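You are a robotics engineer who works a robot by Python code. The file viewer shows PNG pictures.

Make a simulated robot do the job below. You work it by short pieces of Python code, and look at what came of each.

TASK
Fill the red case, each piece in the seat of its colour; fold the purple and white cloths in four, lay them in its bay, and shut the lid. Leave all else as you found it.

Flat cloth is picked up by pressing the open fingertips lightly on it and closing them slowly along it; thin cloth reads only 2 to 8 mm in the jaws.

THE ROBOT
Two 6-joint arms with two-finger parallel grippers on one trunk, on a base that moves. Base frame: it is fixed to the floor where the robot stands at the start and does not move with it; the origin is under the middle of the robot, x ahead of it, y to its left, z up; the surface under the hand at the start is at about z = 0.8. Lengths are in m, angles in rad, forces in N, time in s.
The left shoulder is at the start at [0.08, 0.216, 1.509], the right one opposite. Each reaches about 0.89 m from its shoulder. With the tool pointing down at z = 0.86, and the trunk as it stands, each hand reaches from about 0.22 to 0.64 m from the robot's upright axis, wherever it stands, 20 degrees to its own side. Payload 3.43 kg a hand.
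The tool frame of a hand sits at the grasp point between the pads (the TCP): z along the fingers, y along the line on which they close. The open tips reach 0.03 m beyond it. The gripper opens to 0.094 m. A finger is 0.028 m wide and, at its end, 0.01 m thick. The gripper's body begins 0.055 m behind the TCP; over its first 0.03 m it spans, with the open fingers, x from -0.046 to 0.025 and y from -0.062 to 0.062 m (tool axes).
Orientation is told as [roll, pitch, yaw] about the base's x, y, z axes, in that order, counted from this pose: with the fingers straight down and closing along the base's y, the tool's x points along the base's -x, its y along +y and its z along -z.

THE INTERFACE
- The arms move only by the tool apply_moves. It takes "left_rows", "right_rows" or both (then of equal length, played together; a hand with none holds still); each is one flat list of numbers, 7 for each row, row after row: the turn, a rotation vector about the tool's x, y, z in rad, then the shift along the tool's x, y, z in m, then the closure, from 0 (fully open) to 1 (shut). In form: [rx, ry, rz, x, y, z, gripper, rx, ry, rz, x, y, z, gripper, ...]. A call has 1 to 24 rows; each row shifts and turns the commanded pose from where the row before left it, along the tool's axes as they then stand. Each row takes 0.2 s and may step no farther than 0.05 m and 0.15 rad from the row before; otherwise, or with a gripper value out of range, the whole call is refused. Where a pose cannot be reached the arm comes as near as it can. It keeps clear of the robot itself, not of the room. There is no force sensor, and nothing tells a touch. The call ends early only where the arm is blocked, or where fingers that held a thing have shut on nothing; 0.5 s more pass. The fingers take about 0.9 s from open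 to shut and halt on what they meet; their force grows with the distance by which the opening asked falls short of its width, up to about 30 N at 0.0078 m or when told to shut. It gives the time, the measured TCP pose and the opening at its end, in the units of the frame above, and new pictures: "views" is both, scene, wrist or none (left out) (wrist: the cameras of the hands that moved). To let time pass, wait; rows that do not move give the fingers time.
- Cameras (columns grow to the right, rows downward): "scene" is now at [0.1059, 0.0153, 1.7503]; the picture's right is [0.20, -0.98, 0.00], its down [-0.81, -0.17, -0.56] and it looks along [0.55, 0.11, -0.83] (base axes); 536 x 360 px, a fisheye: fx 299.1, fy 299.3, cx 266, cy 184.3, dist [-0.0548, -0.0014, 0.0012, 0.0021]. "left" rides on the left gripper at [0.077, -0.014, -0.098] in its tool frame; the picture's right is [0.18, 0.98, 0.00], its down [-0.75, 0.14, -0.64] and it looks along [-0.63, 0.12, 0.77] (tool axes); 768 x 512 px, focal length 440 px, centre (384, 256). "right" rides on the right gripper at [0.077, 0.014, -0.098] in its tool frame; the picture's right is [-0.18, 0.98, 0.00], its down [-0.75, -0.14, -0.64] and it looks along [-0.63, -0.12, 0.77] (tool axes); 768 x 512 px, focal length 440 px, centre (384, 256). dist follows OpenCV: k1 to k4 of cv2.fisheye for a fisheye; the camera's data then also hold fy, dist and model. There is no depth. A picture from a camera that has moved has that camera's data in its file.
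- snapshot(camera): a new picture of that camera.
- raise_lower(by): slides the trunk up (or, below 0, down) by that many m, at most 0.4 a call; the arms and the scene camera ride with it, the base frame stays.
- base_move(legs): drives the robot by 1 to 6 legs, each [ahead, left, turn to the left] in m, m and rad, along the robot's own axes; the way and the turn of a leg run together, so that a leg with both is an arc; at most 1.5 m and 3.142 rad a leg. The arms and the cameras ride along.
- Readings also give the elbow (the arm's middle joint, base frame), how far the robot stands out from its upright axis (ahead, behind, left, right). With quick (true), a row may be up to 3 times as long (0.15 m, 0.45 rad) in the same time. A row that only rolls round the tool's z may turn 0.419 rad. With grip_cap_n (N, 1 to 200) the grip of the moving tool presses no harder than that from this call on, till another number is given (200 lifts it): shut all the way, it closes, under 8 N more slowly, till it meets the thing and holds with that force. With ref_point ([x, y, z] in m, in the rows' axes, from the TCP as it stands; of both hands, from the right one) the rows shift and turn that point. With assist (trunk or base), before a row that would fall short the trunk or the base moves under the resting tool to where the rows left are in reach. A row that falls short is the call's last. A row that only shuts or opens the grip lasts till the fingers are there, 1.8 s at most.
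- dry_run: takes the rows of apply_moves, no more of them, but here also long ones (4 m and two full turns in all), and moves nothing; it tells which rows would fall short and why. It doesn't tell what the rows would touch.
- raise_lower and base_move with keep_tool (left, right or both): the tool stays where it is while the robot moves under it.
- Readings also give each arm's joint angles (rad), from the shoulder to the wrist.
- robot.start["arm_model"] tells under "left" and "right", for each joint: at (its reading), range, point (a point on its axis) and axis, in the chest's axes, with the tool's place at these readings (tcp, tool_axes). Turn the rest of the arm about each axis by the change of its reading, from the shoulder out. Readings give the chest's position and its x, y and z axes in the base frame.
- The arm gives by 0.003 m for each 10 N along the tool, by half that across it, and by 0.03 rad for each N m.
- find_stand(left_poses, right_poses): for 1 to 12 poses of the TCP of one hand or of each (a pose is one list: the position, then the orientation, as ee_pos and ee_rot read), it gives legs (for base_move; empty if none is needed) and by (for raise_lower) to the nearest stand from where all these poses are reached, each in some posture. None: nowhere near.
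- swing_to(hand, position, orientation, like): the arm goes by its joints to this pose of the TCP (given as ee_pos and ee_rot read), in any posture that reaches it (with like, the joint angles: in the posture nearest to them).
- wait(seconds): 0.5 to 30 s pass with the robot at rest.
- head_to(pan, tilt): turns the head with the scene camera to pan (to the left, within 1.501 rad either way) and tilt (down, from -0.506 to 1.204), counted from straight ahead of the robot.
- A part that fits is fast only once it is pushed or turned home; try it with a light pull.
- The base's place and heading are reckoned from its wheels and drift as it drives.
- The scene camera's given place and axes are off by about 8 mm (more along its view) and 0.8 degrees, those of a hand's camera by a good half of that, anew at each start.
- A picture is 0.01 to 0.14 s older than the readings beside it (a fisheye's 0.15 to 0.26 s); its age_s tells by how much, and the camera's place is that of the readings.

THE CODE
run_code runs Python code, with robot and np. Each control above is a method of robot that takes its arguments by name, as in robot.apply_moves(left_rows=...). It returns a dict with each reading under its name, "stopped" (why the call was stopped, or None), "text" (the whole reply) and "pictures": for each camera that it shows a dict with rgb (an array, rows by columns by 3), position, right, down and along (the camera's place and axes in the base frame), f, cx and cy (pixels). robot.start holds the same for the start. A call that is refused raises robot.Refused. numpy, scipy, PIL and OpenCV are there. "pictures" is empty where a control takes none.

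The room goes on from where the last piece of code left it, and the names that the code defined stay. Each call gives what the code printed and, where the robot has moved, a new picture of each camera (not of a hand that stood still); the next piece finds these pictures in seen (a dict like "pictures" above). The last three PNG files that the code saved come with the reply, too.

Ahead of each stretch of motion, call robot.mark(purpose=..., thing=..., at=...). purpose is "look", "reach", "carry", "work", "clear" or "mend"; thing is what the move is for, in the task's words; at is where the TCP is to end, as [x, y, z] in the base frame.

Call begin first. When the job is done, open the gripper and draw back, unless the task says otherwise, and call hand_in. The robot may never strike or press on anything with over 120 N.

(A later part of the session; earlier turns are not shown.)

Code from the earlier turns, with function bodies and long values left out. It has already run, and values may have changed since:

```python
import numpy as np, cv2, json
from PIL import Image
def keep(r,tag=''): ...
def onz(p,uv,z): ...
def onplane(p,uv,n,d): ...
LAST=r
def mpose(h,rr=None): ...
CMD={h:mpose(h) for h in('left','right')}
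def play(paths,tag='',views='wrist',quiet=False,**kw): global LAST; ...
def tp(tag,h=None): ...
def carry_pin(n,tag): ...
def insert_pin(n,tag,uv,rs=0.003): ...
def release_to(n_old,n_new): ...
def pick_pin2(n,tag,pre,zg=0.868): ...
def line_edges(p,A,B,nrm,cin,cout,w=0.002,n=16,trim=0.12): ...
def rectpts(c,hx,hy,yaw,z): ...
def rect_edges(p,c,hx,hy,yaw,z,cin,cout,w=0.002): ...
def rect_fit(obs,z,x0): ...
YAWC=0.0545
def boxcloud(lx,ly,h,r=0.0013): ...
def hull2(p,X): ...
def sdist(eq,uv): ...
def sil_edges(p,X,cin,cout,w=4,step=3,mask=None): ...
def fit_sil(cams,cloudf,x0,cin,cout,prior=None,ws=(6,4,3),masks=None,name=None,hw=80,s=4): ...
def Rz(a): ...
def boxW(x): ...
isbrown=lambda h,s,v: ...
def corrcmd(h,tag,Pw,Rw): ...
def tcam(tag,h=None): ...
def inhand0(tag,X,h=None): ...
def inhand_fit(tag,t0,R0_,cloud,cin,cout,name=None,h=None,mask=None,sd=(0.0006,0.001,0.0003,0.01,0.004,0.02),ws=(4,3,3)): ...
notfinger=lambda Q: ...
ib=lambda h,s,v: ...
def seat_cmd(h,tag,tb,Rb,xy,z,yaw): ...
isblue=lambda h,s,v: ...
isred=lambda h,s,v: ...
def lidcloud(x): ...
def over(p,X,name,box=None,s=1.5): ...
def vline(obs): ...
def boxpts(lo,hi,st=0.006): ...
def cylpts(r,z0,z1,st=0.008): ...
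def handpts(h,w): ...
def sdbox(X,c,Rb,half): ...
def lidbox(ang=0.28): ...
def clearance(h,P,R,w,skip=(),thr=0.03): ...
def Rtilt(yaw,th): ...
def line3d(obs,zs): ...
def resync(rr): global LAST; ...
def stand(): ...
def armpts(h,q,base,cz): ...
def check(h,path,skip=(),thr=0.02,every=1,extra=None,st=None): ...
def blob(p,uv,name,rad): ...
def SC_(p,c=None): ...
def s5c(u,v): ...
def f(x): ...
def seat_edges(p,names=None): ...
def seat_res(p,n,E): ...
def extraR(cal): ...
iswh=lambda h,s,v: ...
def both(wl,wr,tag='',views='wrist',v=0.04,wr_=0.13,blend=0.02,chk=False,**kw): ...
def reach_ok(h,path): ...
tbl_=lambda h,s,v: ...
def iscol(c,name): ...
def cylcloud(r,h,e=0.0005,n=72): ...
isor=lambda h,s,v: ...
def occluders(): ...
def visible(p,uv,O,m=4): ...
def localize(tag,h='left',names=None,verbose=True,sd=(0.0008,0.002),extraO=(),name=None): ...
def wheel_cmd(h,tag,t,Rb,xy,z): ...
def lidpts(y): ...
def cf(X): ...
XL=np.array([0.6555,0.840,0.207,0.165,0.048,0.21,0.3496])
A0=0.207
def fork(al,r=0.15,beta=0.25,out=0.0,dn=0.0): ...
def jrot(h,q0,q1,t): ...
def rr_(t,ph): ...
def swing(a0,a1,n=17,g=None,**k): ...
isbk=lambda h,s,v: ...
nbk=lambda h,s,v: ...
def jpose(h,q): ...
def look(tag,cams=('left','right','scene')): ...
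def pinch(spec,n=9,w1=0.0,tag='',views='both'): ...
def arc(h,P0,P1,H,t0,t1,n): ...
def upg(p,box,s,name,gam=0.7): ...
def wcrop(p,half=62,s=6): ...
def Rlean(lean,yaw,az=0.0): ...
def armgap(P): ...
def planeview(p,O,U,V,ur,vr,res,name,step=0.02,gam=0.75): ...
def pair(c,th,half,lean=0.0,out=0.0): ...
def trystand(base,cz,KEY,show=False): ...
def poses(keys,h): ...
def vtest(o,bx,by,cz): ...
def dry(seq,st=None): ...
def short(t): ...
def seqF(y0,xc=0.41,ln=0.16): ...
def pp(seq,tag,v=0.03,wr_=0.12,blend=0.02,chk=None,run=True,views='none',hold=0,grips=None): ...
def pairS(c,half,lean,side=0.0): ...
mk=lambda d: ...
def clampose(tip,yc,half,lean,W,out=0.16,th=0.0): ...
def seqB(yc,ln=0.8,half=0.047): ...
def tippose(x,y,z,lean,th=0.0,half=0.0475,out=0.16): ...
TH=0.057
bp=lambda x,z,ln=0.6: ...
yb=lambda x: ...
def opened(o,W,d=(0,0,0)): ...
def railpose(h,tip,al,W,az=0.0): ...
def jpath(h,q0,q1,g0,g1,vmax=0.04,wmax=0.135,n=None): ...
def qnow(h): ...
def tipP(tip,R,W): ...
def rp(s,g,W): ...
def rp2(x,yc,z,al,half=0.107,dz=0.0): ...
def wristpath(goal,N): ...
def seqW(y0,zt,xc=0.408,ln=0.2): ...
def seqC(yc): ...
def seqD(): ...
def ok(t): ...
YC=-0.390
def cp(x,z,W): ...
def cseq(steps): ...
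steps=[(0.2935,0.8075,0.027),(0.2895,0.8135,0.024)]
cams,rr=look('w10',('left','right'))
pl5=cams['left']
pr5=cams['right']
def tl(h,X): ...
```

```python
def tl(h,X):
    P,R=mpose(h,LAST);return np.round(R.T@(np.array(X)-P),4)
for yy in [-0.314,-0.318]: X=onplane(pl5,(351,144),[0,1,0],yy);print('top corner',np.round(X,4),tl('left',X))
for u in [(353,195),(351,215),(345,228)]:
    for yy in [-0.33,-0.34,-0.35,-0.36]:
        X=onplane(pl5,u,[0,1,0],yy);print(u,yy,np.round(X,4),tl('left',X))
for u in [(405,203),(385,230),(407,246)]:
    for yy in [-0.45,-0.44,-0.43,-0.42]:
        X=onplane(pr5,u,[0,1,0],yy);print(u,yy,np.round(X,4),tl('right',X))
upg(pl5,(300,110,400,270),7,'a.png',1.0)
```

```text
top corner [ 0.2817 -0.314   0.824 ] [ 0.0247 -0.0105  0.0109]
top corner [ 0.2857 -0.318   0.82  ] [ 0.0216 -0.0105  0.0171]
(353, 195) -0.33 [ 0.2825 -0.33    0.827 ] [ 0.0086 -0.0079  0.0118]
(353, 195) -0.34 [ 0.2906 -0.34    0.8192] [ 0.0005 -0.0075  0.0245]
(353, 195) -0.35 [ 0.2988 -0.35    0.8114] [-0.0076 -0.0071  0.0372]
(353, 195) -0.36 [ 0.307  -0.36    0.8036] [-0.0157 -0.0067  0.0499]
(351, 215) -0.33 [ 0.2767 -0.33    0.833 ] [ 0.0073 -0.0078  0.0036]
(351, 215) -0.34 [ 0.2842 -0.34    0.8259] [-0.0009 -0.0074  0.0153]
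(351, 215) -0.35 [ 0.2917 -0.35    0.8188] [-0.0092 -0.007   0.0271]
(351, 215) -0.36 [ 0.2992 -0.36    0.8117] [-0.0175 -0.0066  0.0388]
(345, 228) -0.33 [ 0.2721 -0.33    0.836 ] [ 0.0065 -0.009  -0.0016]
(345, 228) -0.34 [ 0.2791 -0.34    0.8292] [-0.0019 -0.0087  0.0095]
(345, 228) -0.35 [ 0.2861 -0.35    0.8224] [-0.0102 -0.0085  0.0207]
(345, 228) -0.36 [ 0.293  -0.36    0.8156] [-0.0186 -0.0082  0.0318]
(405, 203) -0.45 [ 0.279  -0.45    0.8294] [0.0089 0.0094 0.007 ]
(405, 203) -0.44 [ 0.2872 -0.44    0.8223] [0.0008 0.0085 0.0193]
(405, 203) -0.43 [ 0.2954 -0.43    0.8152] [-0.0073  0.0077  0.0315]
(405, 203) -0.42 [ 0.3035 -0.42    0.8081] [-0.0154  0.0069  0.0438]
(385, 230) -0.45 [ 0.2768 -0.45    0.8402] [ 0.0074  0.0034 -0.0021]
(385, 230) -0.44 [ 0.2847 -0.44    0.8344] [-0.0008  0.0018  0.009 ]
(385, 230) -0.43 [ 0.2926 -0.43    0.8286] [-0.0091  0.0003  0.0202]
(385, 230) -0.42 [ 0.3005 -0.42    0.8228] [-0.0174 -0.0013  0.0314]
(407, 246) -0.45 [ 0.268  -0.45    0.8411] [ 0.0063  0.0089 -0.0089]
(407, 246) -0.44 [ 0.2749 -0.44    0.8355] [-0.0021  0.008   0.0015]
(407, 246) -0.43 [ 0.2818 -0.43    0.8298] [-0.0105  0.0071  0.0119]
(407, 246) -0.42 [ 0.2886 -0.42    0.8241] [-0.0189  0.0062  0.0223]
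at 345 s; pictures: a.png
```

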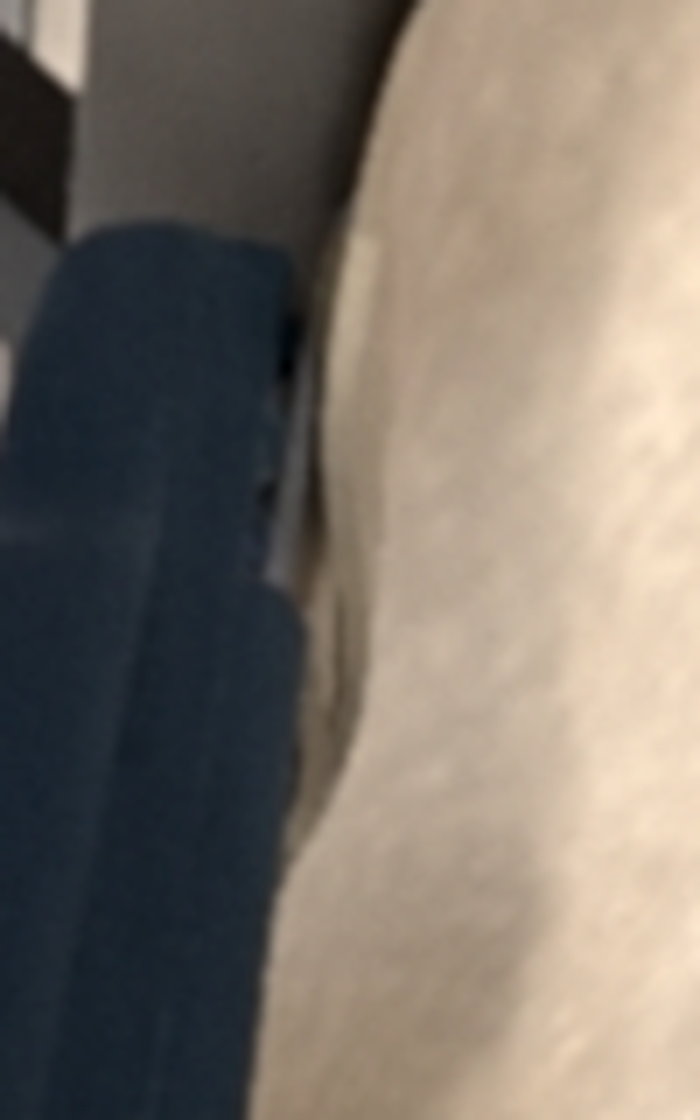

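```python
steps=[(0.290,0.813,0.017),(0.2905,0.8125,0.010)]
P=cseq(steps);o=cp(0.2905,0.8125,0.004)
for h in P: P[h]+= [(o[h][0],o[h][1],1.0)]*2
robot.mark(purpose='reach',thing='white cloth',at=[0.271,-0.338,0.835])
rr=play(P,'w11','none')
cams,rr=look('w11',('left','right'))
```

```text
left pos [ 0.2724 -0.3374  0.8346] rot [0.78, -0.11, -1.681] w 0.0025 | meas-cmd mm [ 1.3  0.3 -0.4] rot [0.004 0.006 0.002] q [-0.983, -0.202, 0.0, 1.356, -0.845, -0.728, -0.108]
right pos [ 0.2733 -0.4421  0.8342] rot [-0.789, -0.115, 1.688] w 0.0029 | meas-cmd mm [ 2.2  0.2 -0.8] rot [ 0.002 -0.002  0.004] q [-0.433, -0.422, 0.0, 1.508, -0.428, -0.326, -0.871]
t 345.9 chest [-0.0819, -0.3189, 1.5043] stopped None
at 346 s; pictures: scene, right, left
```

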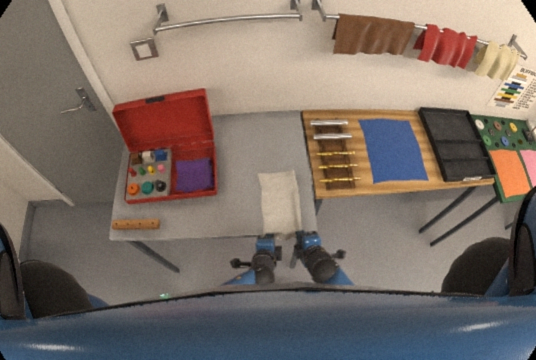

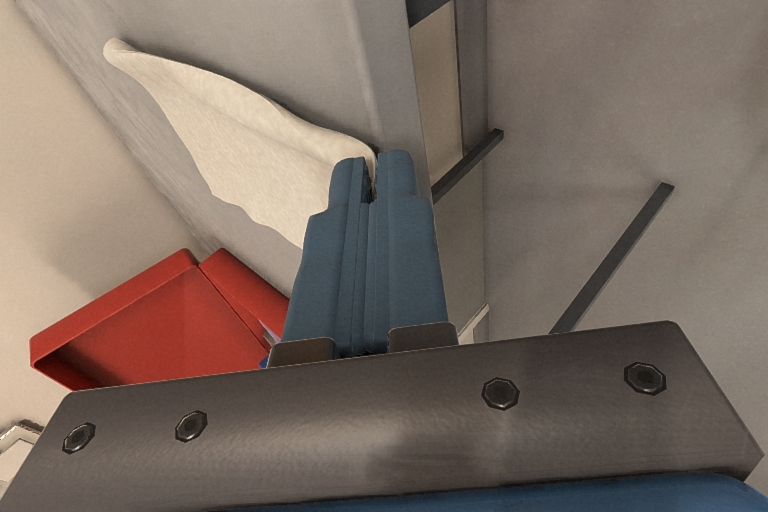

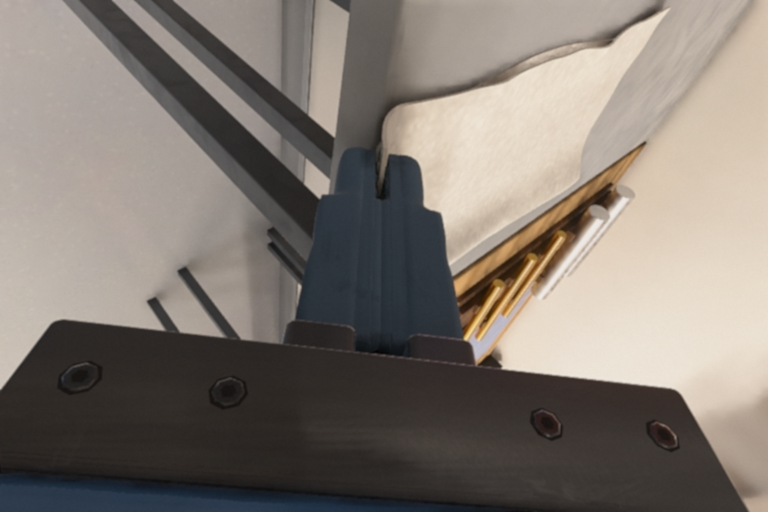

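```python
S1=[tippose(0.297,YC,0.85,0.74),tippose(0.318,YC,0.92,0.66)]
S2=[tippose(0.338,YC,0.99,0.6),tippose(0.338,YC,1.04,0.6),tippose(0.33,YC+0.02,1.07,0.6,0.02),tippose(0.315,YC+0.06,1.075,0.6,TH)]
print(short(dry(S1+S2)))
robot.mark(purpose='carry',thing='white cloth',at=[0.30,-0.338,0.945])
rr=pp(S1,'w12',v=0.025)
cams,rr=look('w12')
Image.fromarray(cams['scene']['rgb']).resize((1608,1080),Image.LANCZOS).save('s.png')
```

```text
every row is in reach
7 rows: every row is in reach
left pos [ 0.303  -0.3366  0.9434] rot [0.665, -0.124, -1.672] w 0.0025 | meas-cmd mm [ 1.6  1.1 -1.2] rot [ 0.002  0.001 -0.003] q [-0.827, -0.241, 0.0, 1.801, -0.421, -1.016, -0.661]
right pos [ 0.3041 -0.4418  0.9436] rot [-0.663, -0.131, 1.667] w 0.0029 | meas-cmd mm [ 2.7  0.5 -1. ] rot [ 0.004  0.004 -0.002] q [-0.333, -0.435, 0.0, 1.946, -0.047, -0.838, -1.286]
t 347.8 chest [-0.0816, -0.3189, 1.5043] stopped None
at 348 s; pictures: scene, right, left, s.png
```

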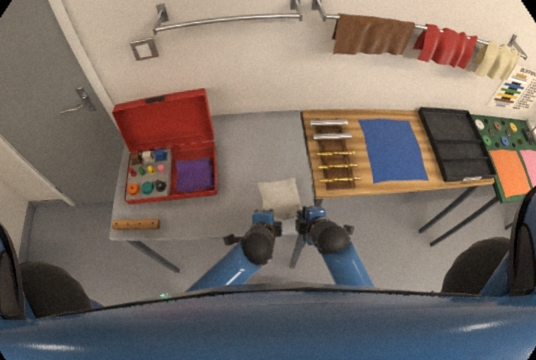

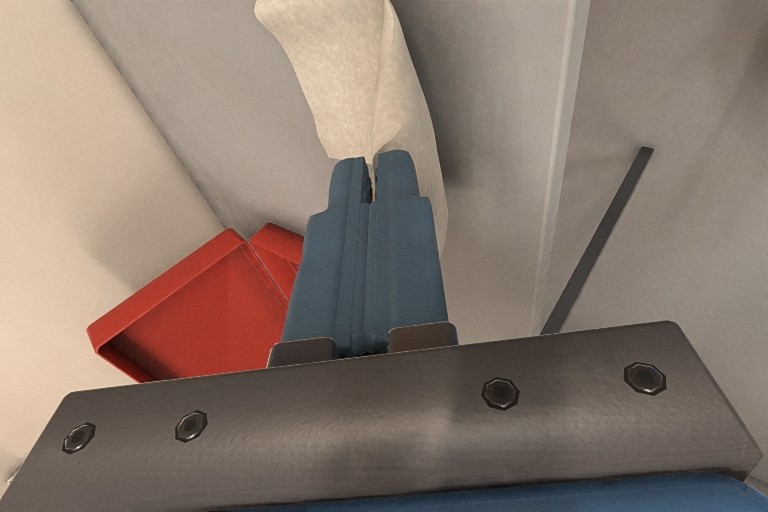

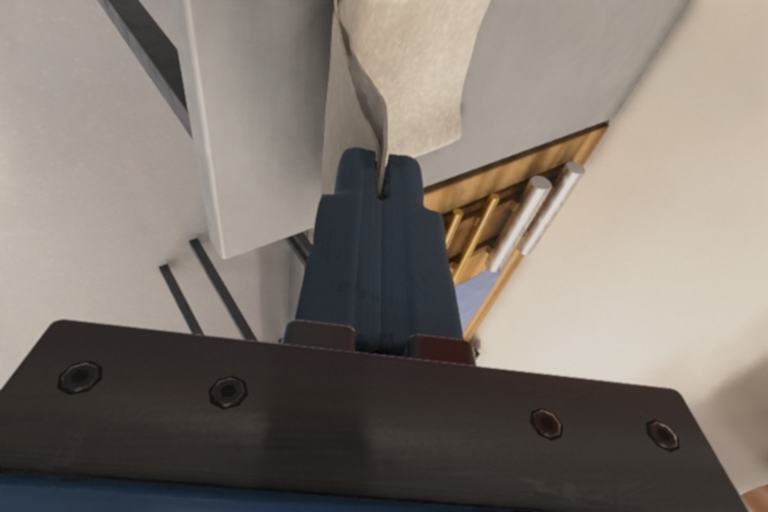

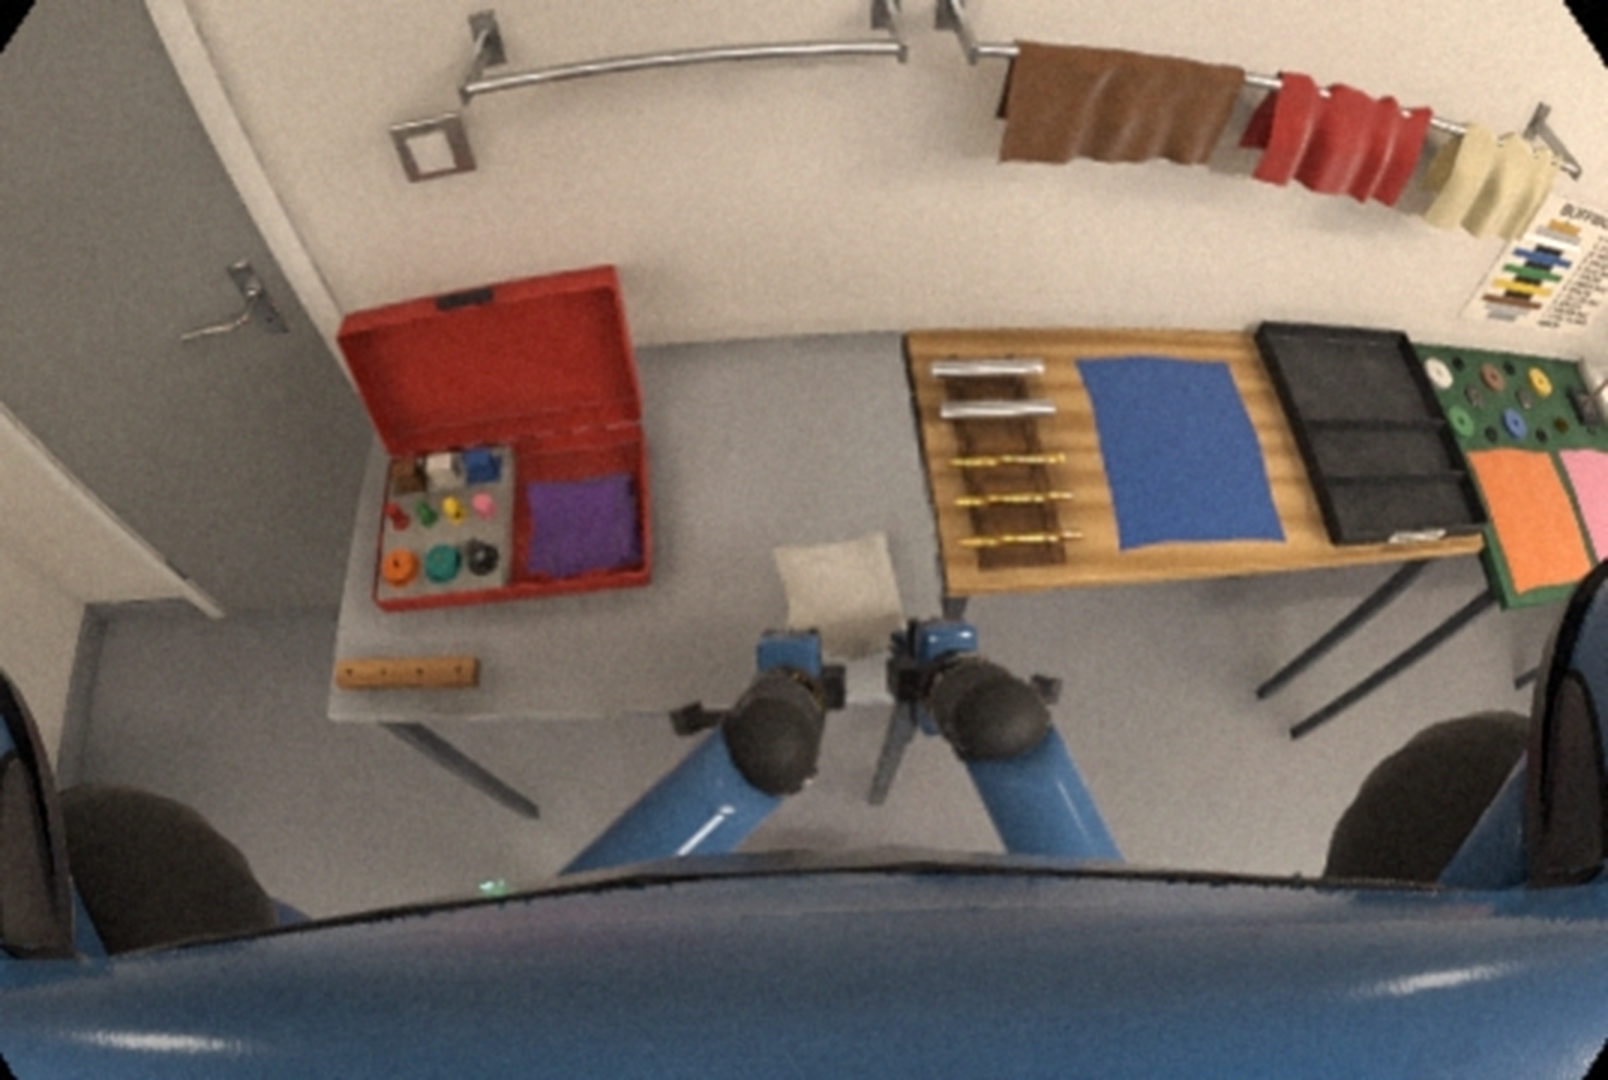

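```python
robot.mark(purpose='carry',thing='white cloth',at=[0.30,-0.28,1.10])
rr=pp(S2,'w13',v=0.028)
cams,rr=look('w13')
Image.fromarray(cams['scene']['rgb']).resize((1608,1080),Image.LANCZOS).save('s.png')
```

```text
9 rows: every row is in reach
left pos [ 0.2992 -0.2782  1.1003] rot [0.604, -0.127, -1.608] w 0.0025 | meas-cmd mm [ 2.2  0.5 -0.3] rot [ 0.005  0.002 -0.004] q [-0.667, -0.269, 0.0, 2.349, -0.262, -1.517, -0.948]
right pos [ 0.3055 -0.3825  1.1   ] rot [-0.6, -0.129, 1.717] w 0.0029 | meas-cmd mm [ 2.6  0.6 -0.6] rot [-0.004  0.005 -0.001] q [-0.538, -0.283, 0.0, 2.361, -0.108, -1.475, -1.178]
t 350.2 chest [-0.0817, -0.3189, 1.5043] stopped None
at 351 s; pictures: scene, right, left, s.png
```

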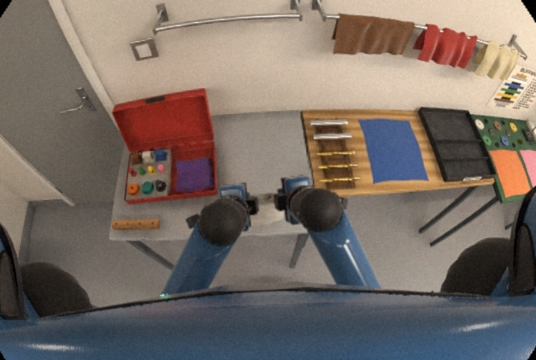

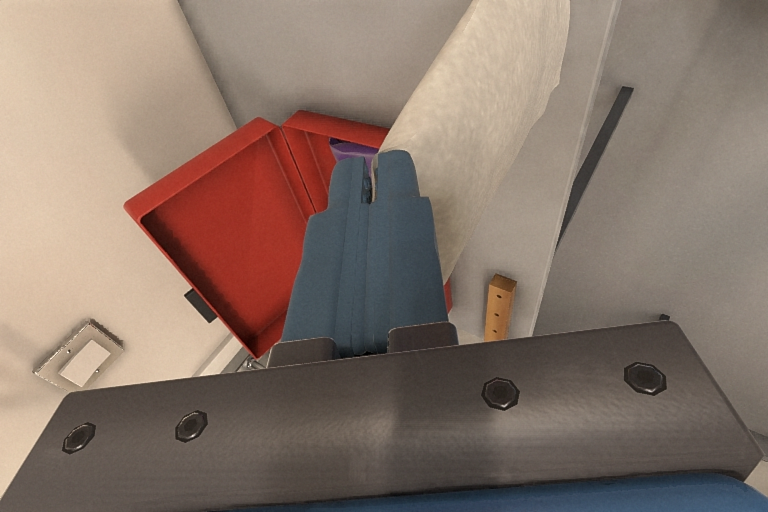

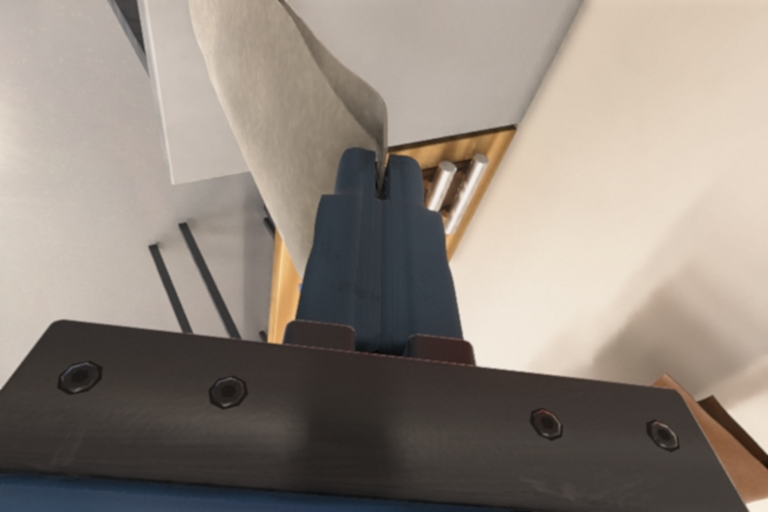

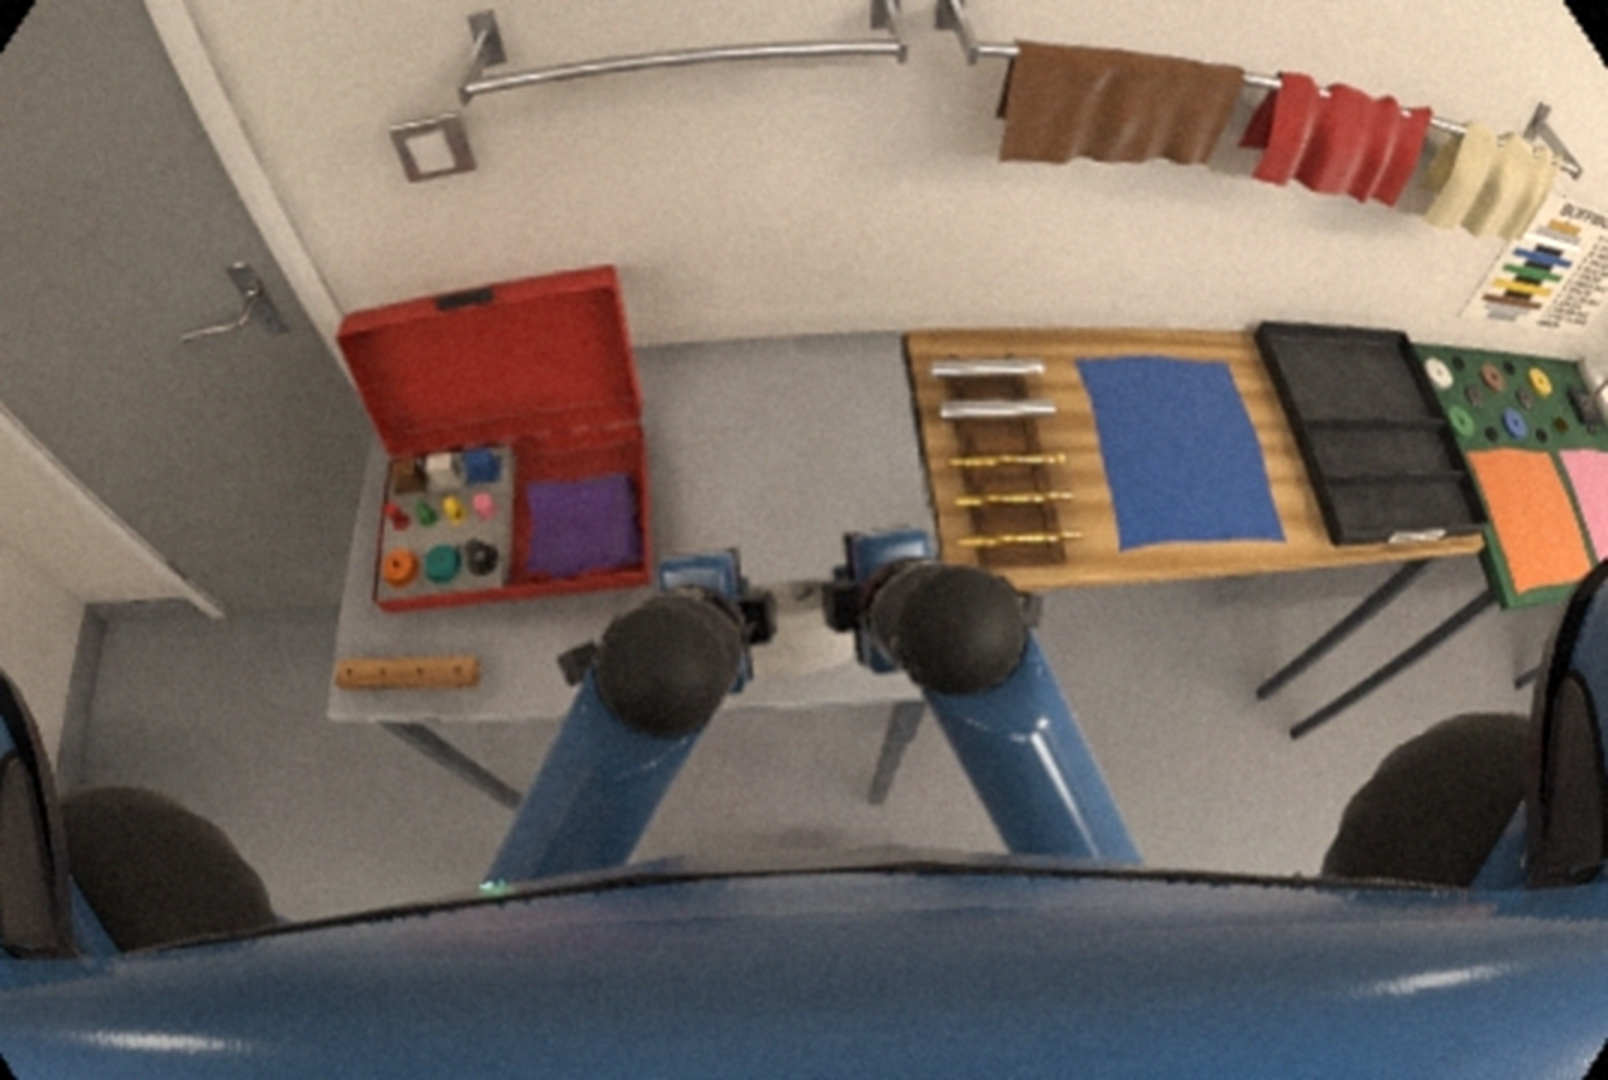

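```python
(x0,y0,th),c0=stand(); dd=Rz(-th)@[0.038,0.24,0]
robot.mark(purpose='carry',thing='white cloth',at=[0.337,-0.038,1.10])
rr=robot.base_move(legs=[[float(dd[0]),float(dd[1]),0]]);resync(rr);keep(rr,'w14')
print(rr['stopped'],stand(),CMD['left'][0],CMD['right'][0],rr['left_width'],rr['right_width'])
cams,rr=look('w14')
Image.fromarray(cams['scene']['rgb']).resize((1608,1080),Image.LANCZOS).save('s.png')
```

```text
None ((-0.036, -0.0752, np.float64(0.02020129236281031)), 1.5043) [ 0.3449 -0.0367  1.0997] [ 0.3509 -0.1415  1.1   ] 0.0025 0.0029
at 354 s; pictures: scene, right, left, s.png
```

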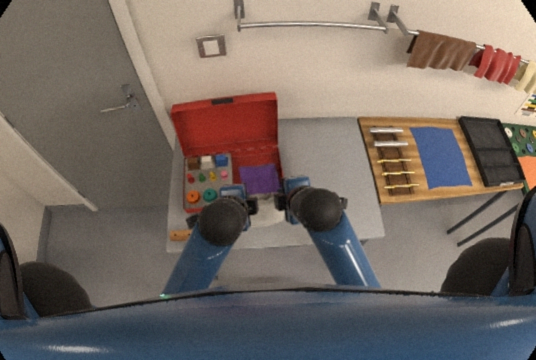

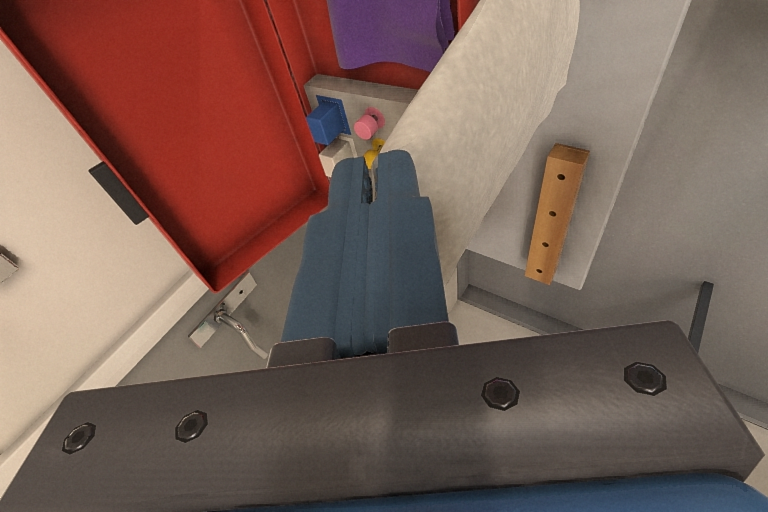

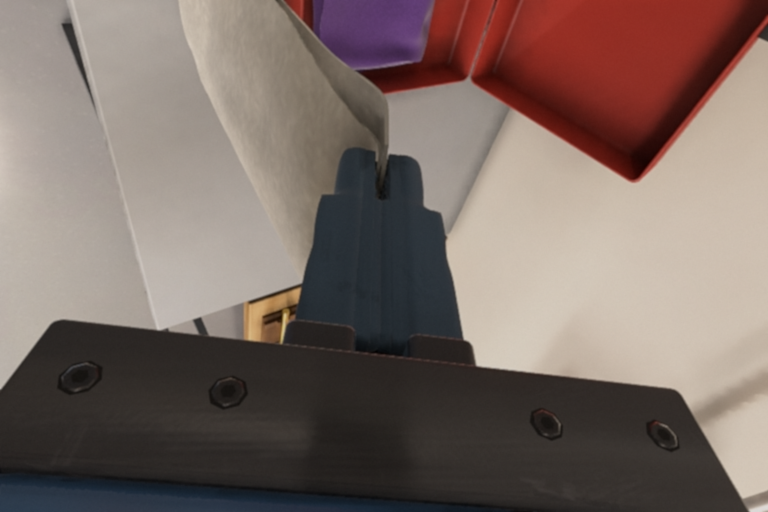

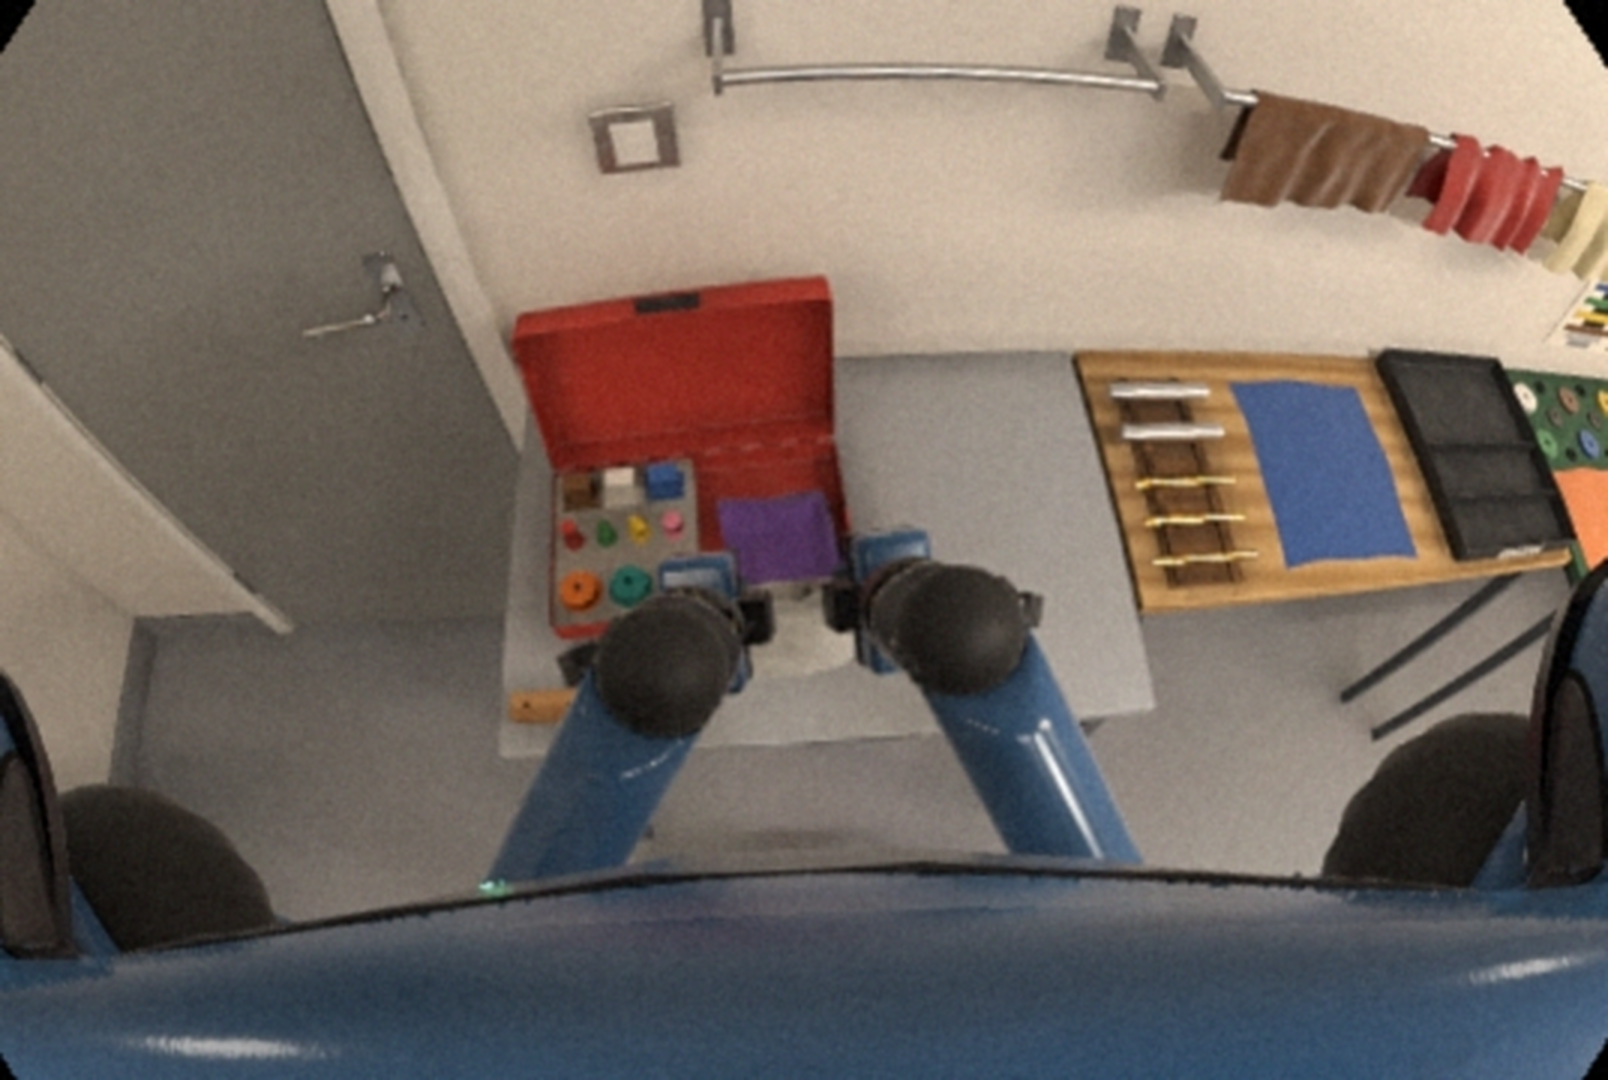

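```python
pl6=cams['left'];pr6=cams['right'];sc6=cams['scene']
print(XL,YAWC,A0)
u=np.array([np.sin(A0),0,np.cos(A0)])
def casept(x,y,z,sh=(0,0,0)): return Rz(YAWC)@np.array([x,y,z])+np.array(sh)
for nm,p,uv,X in [('lid top right',pl6,(636,181),casept(*(np.array([XL[0],-0.1846,XL[1]])+0.21*u))),('hinge right',pl6,(471,80),casept(XL[0],-0.1846,XL[1])),('lid top left',pr6,(215,291),casept(*(np.array([XL[0],0.165,XL[1]])+0.21*u)))]:
    print(nm,np.round(X,4),np.round(onz(p,uv,X[2]),4))
print('right wall outer rim',[np.round(onz(pl6,uv,0.84),4) for uv in [(390,92),(465,80)]])
print('foam edge',[np.round(onz(pr6,uv,0.832),4) for uv in [(308,84),(410,102)]],[np.round(onz(pr6,uv,0.805),4) for uv in [(316,74),(415,90)]])
print('purple',[np.round(onz(pr6,uv,0.815),4) for uv in [(340,68),(430,70)]],[np.round(onz(pl6,uv,0.815),4) for uv in [(421,61),(365,70)]])
print('foot', [np.round(onz(sc6,uv,0.835),3) for uv in [(252,226),(270,225),(284,221)]])
upg(sc6,(225,150,310,240),10,'a.png',1.0)
```

```text
[0.6555 0.84   0.207  0.165  0.048  0.21   0.3496] 0.0545 0.207
lid top right [ 0.7077 -0.1463  1.0455] [ 0.6937 -0.1461  1.0455]
hinge right [ 0.6646 -0.1486  0.84  ] [ 0.668  -0.1577  0.84  ]
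lid top left [0.6886 0.2028 1.0455] [0.6814 0.1712 1.0455]
right wall outer rim [array([ 0.5566, -0.1609,  0.84  ]), array([ 0.6583, -0.1569,  0.84  ])]
foam edge [array([0.645, 0.012, 0.832]), array([0.5107, 0.0062, 0.832 ])] [array([0.6557, 0.0165, 0.805 ]), array([0.5207, 0.0108, 0.805 ])]
purple [array([ 0.6073, -0.0043,  0.815 ]), array([ 0.4955, -0.0208,  0.815 ])] [array([ 0.6092, -0.1448,  0.815 ]), array([ 0.5393, -0.1498,  0.815 ])]
foot [array([ 0.369, -0.051,  0.835]), array([ 0.368, -0.108,  0.835]), array([ 0.378, -0.154,  0.835])]
at 354 s; pictures: a.png
```

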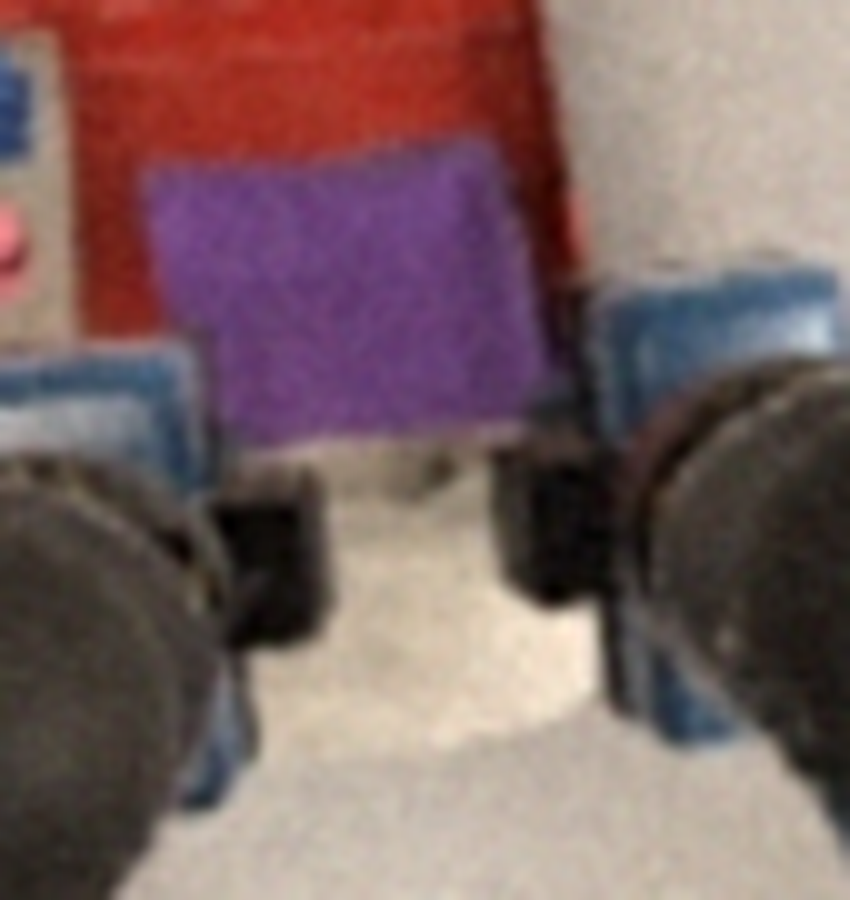

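```python
yb=lambda x:-0.0845+TH*(x-0.465)
S=[bp(0.378,1.045),bp(0.405,1.017),bp(0.447,0.974),bp(0.49,0.93),bp(0.535,0.905),bp(0.60,0.884)]
P=pp(S+[bp(0.622,0.89),bp(0.634,0.95)],'x',v=0.025,chk=4,run=False)
robot.mark(purpose='work',thing='white cloth',at=[0.58,-0.025,0.91])
rr=pp(S,'w15',v=0.025)
cams,rr=look('w15')
Image.fromarray(cams['scene']['rgb']).resize((1608,1080),Image.LANCZOS).save('s.png')
```

```text
left
0 [ 0.351 -0.037  1.088]  [-0.68 -0.24  2.29 -0.25 -1.47 -0.95] {}
4 [ 0.413 -0.035  1.016]  [-0.55 -0.15  1.97 -0.19 -1.23 -1.02] {}
8 [ 0.481 -0.031  0.951]  [-0.44  0.01  1.6  -0.14 -1.01 -1.1 ] {}
12 [ 0.569 -0.026  0.914]  [-0.35  0.26  1.17 -0.09 -0.81 -1.19] {}
16 [ 0.614 -0.024  0.967]  [-0.32  0.36  1.18 -0.05 -0.93 -1.25] {}
17 [ 0.616 -0.024  0.976]  [-0.31  0.36  1.21 -0.05 -0.96 -1.25] {}
right
0 [ 0.357 -0.142  1.088]  [-0.48 -0.31  2.34 -0.1  -1.42 -1.19] {}
4 [ 0.419 -0.14   1.016]  [-0.38 -0.2   2.02 -0.04 -1.2  -1.27] {}
8 [ 0.487 -0.136  0.951]  [-0.32 -0.03  1.64 -0.   -1.   -1.34] {}
12 [ 0.575 -0.131  0.914]  [-0.26  0.24  1.2   0.04 -0.82 -1.42] {}
16 [ 0.62  -0.128  0.967]  [-0.24  0.35  1.2   0.05 -0.94 -1.44] {}
17 [ 0.622 -0.128  0.976]  [-0.24  0.35  1.23  0.05 -0.96 -1.44] {}
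[31, 31, 31, 31, 31, 31, 31, 31, 31, 31, 31, 31, 31, 31, 31, 31, 31, 31]
18 rows: every row is in reach
15 rows: every row is in reach
left pos [ 0.5815 -0.0276  0.9101] rot [0.606, -0.129, -1.602] w 0.0025 | meas-cmd mm [-0.5 -2.1  0.5] rot [ 0.003 -0.     0.003] q [-0.298, 0.271, 0.0, 1.14, -0.082, -0.798, -1.204]
right pos [ 0.5881 -0.1325  0.9101] rot [-0.609, -0.136, 1.716] w 0.0029 | meas-cmd mm [ 0.2 -2.6  0.5] rot [ 0.005 -0.002 -0.003] q [-0.297, 0.316, 0.0, 1.07, 0.052, -0.766, -1.422]
t 358.5 chest [-0.0363, -0.0784, 1.5043] stopped None
at 359 s; pictures: scene, right, left, s.png
```

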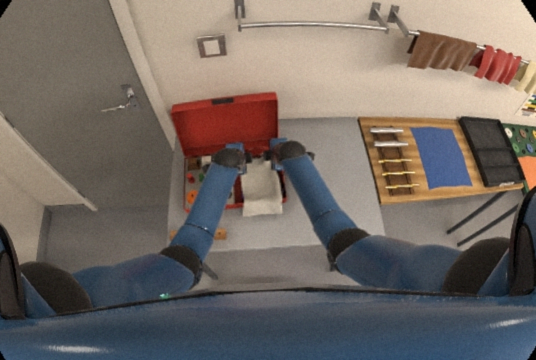

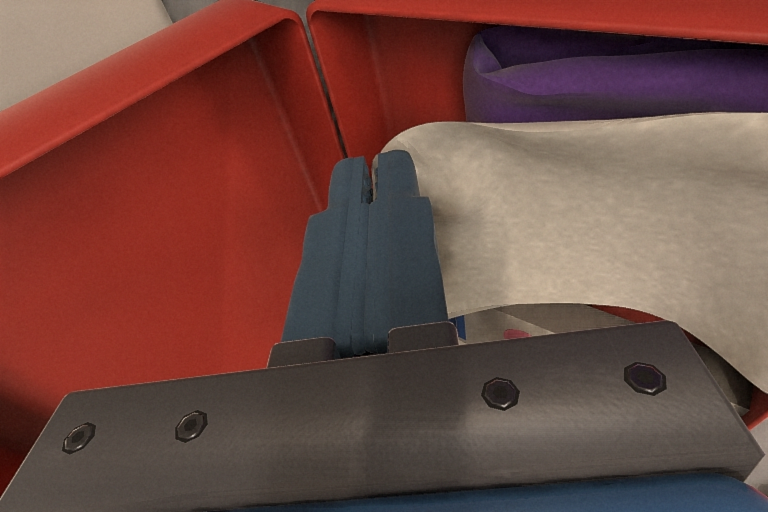

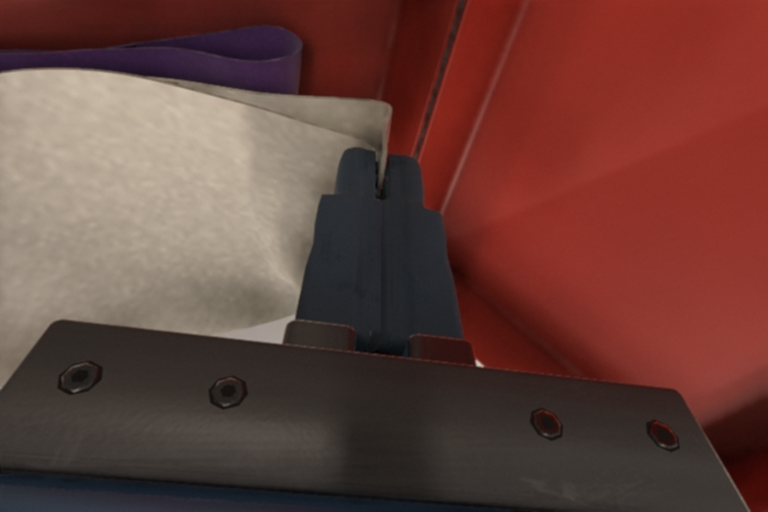

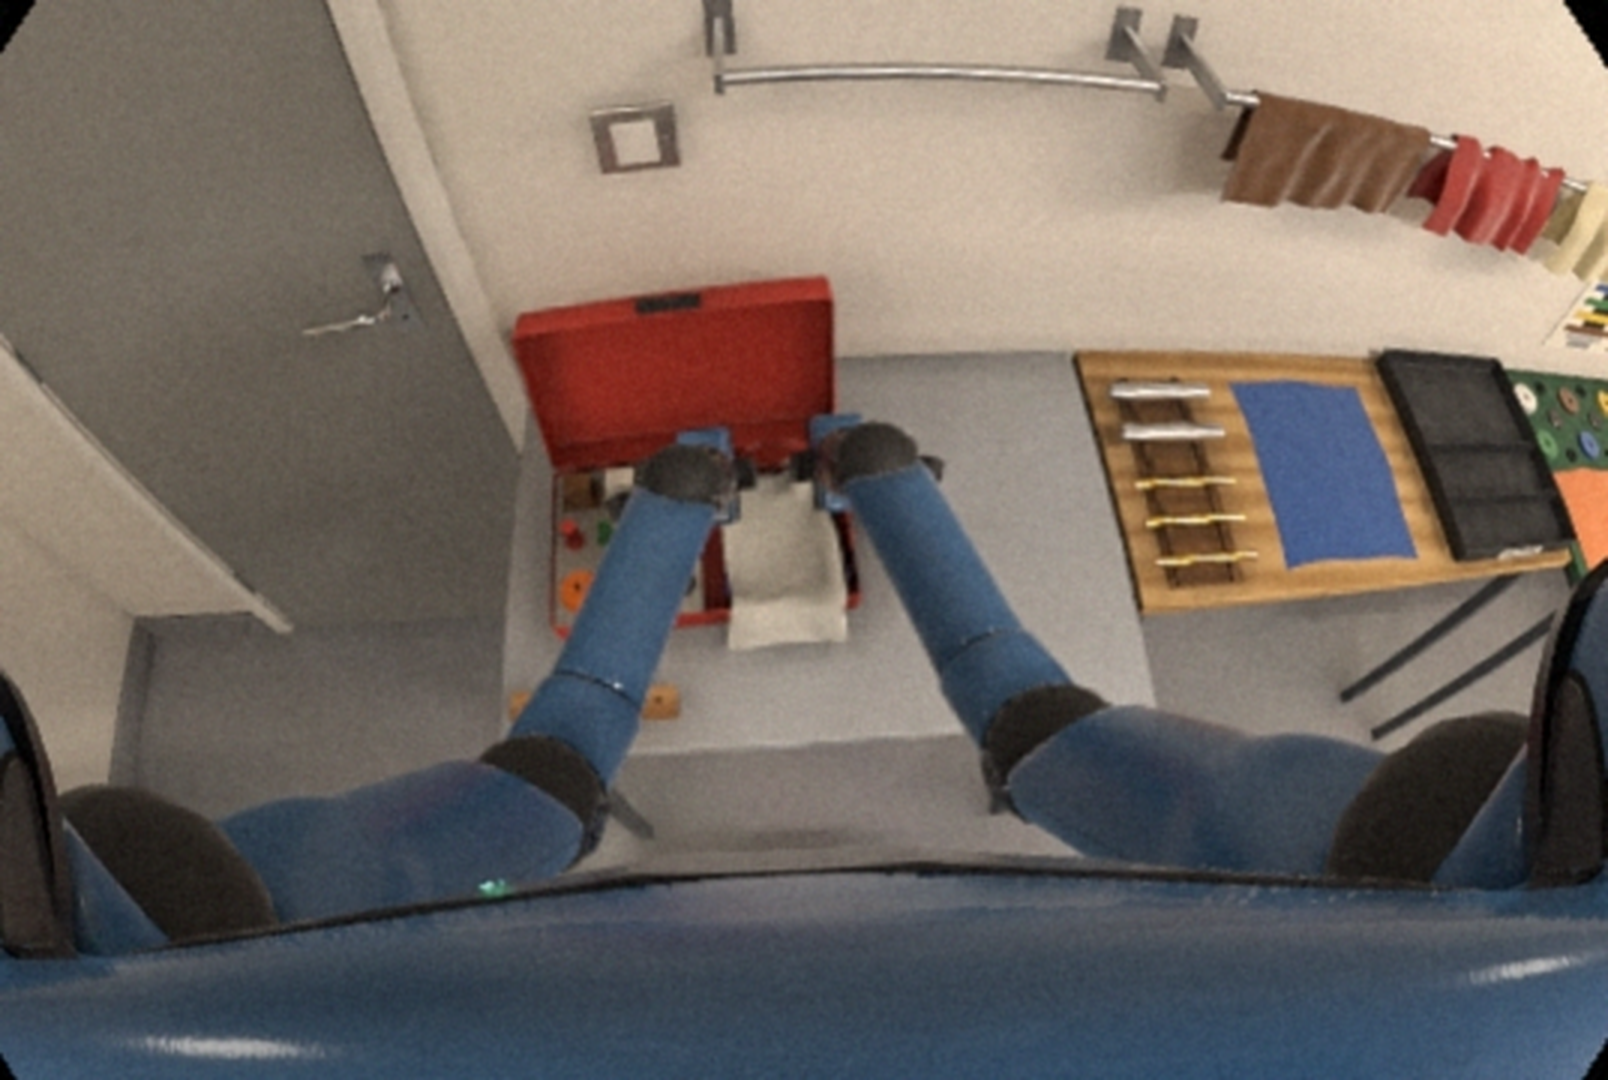

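```python
yb=lambda x:-0.079+TH*(x-0.465)
robot.mark(purpose='work',thing='white cloth',at=[0.616,-0.018,0.955])
rr=pp([bp(0.622,0.892),bp(0.634,0.928)],'w16',v=0.015)
cams,rr=look('w16')
upg(cams['scene'],(205,125,315,230),9,'s.png',1.0)
```

```text
6 rows: every row is in reach
left pos [ 0.6155 -0.021   0.9534] rot [0.606, -0.129, -1.602] w 0.0025 | meas-cmd mm [-0.5 -3.  -0.2] rot [ 0.003 -0.     0.003] q [-0.262, 0.337, 0.0, 1.18, -0.049, -0.902, -1.262]
right pos [ 0.6218 -0.1249  0.9535] rot [-0.609, -0.136, 1.716] w 0.0029 | meas-cmd mm [-0.1 -2.5 -0.1] rot [ 0.005 -0.002 -0.003] q [-0.293, 0.398, 0.0, 1.087, 0.049, -0.864, -1.421]
t 360.1 chest [-0.036, -0.0784, 1.5043] stopped None
at 360 s; pictures: scene, right, left, s.png
```

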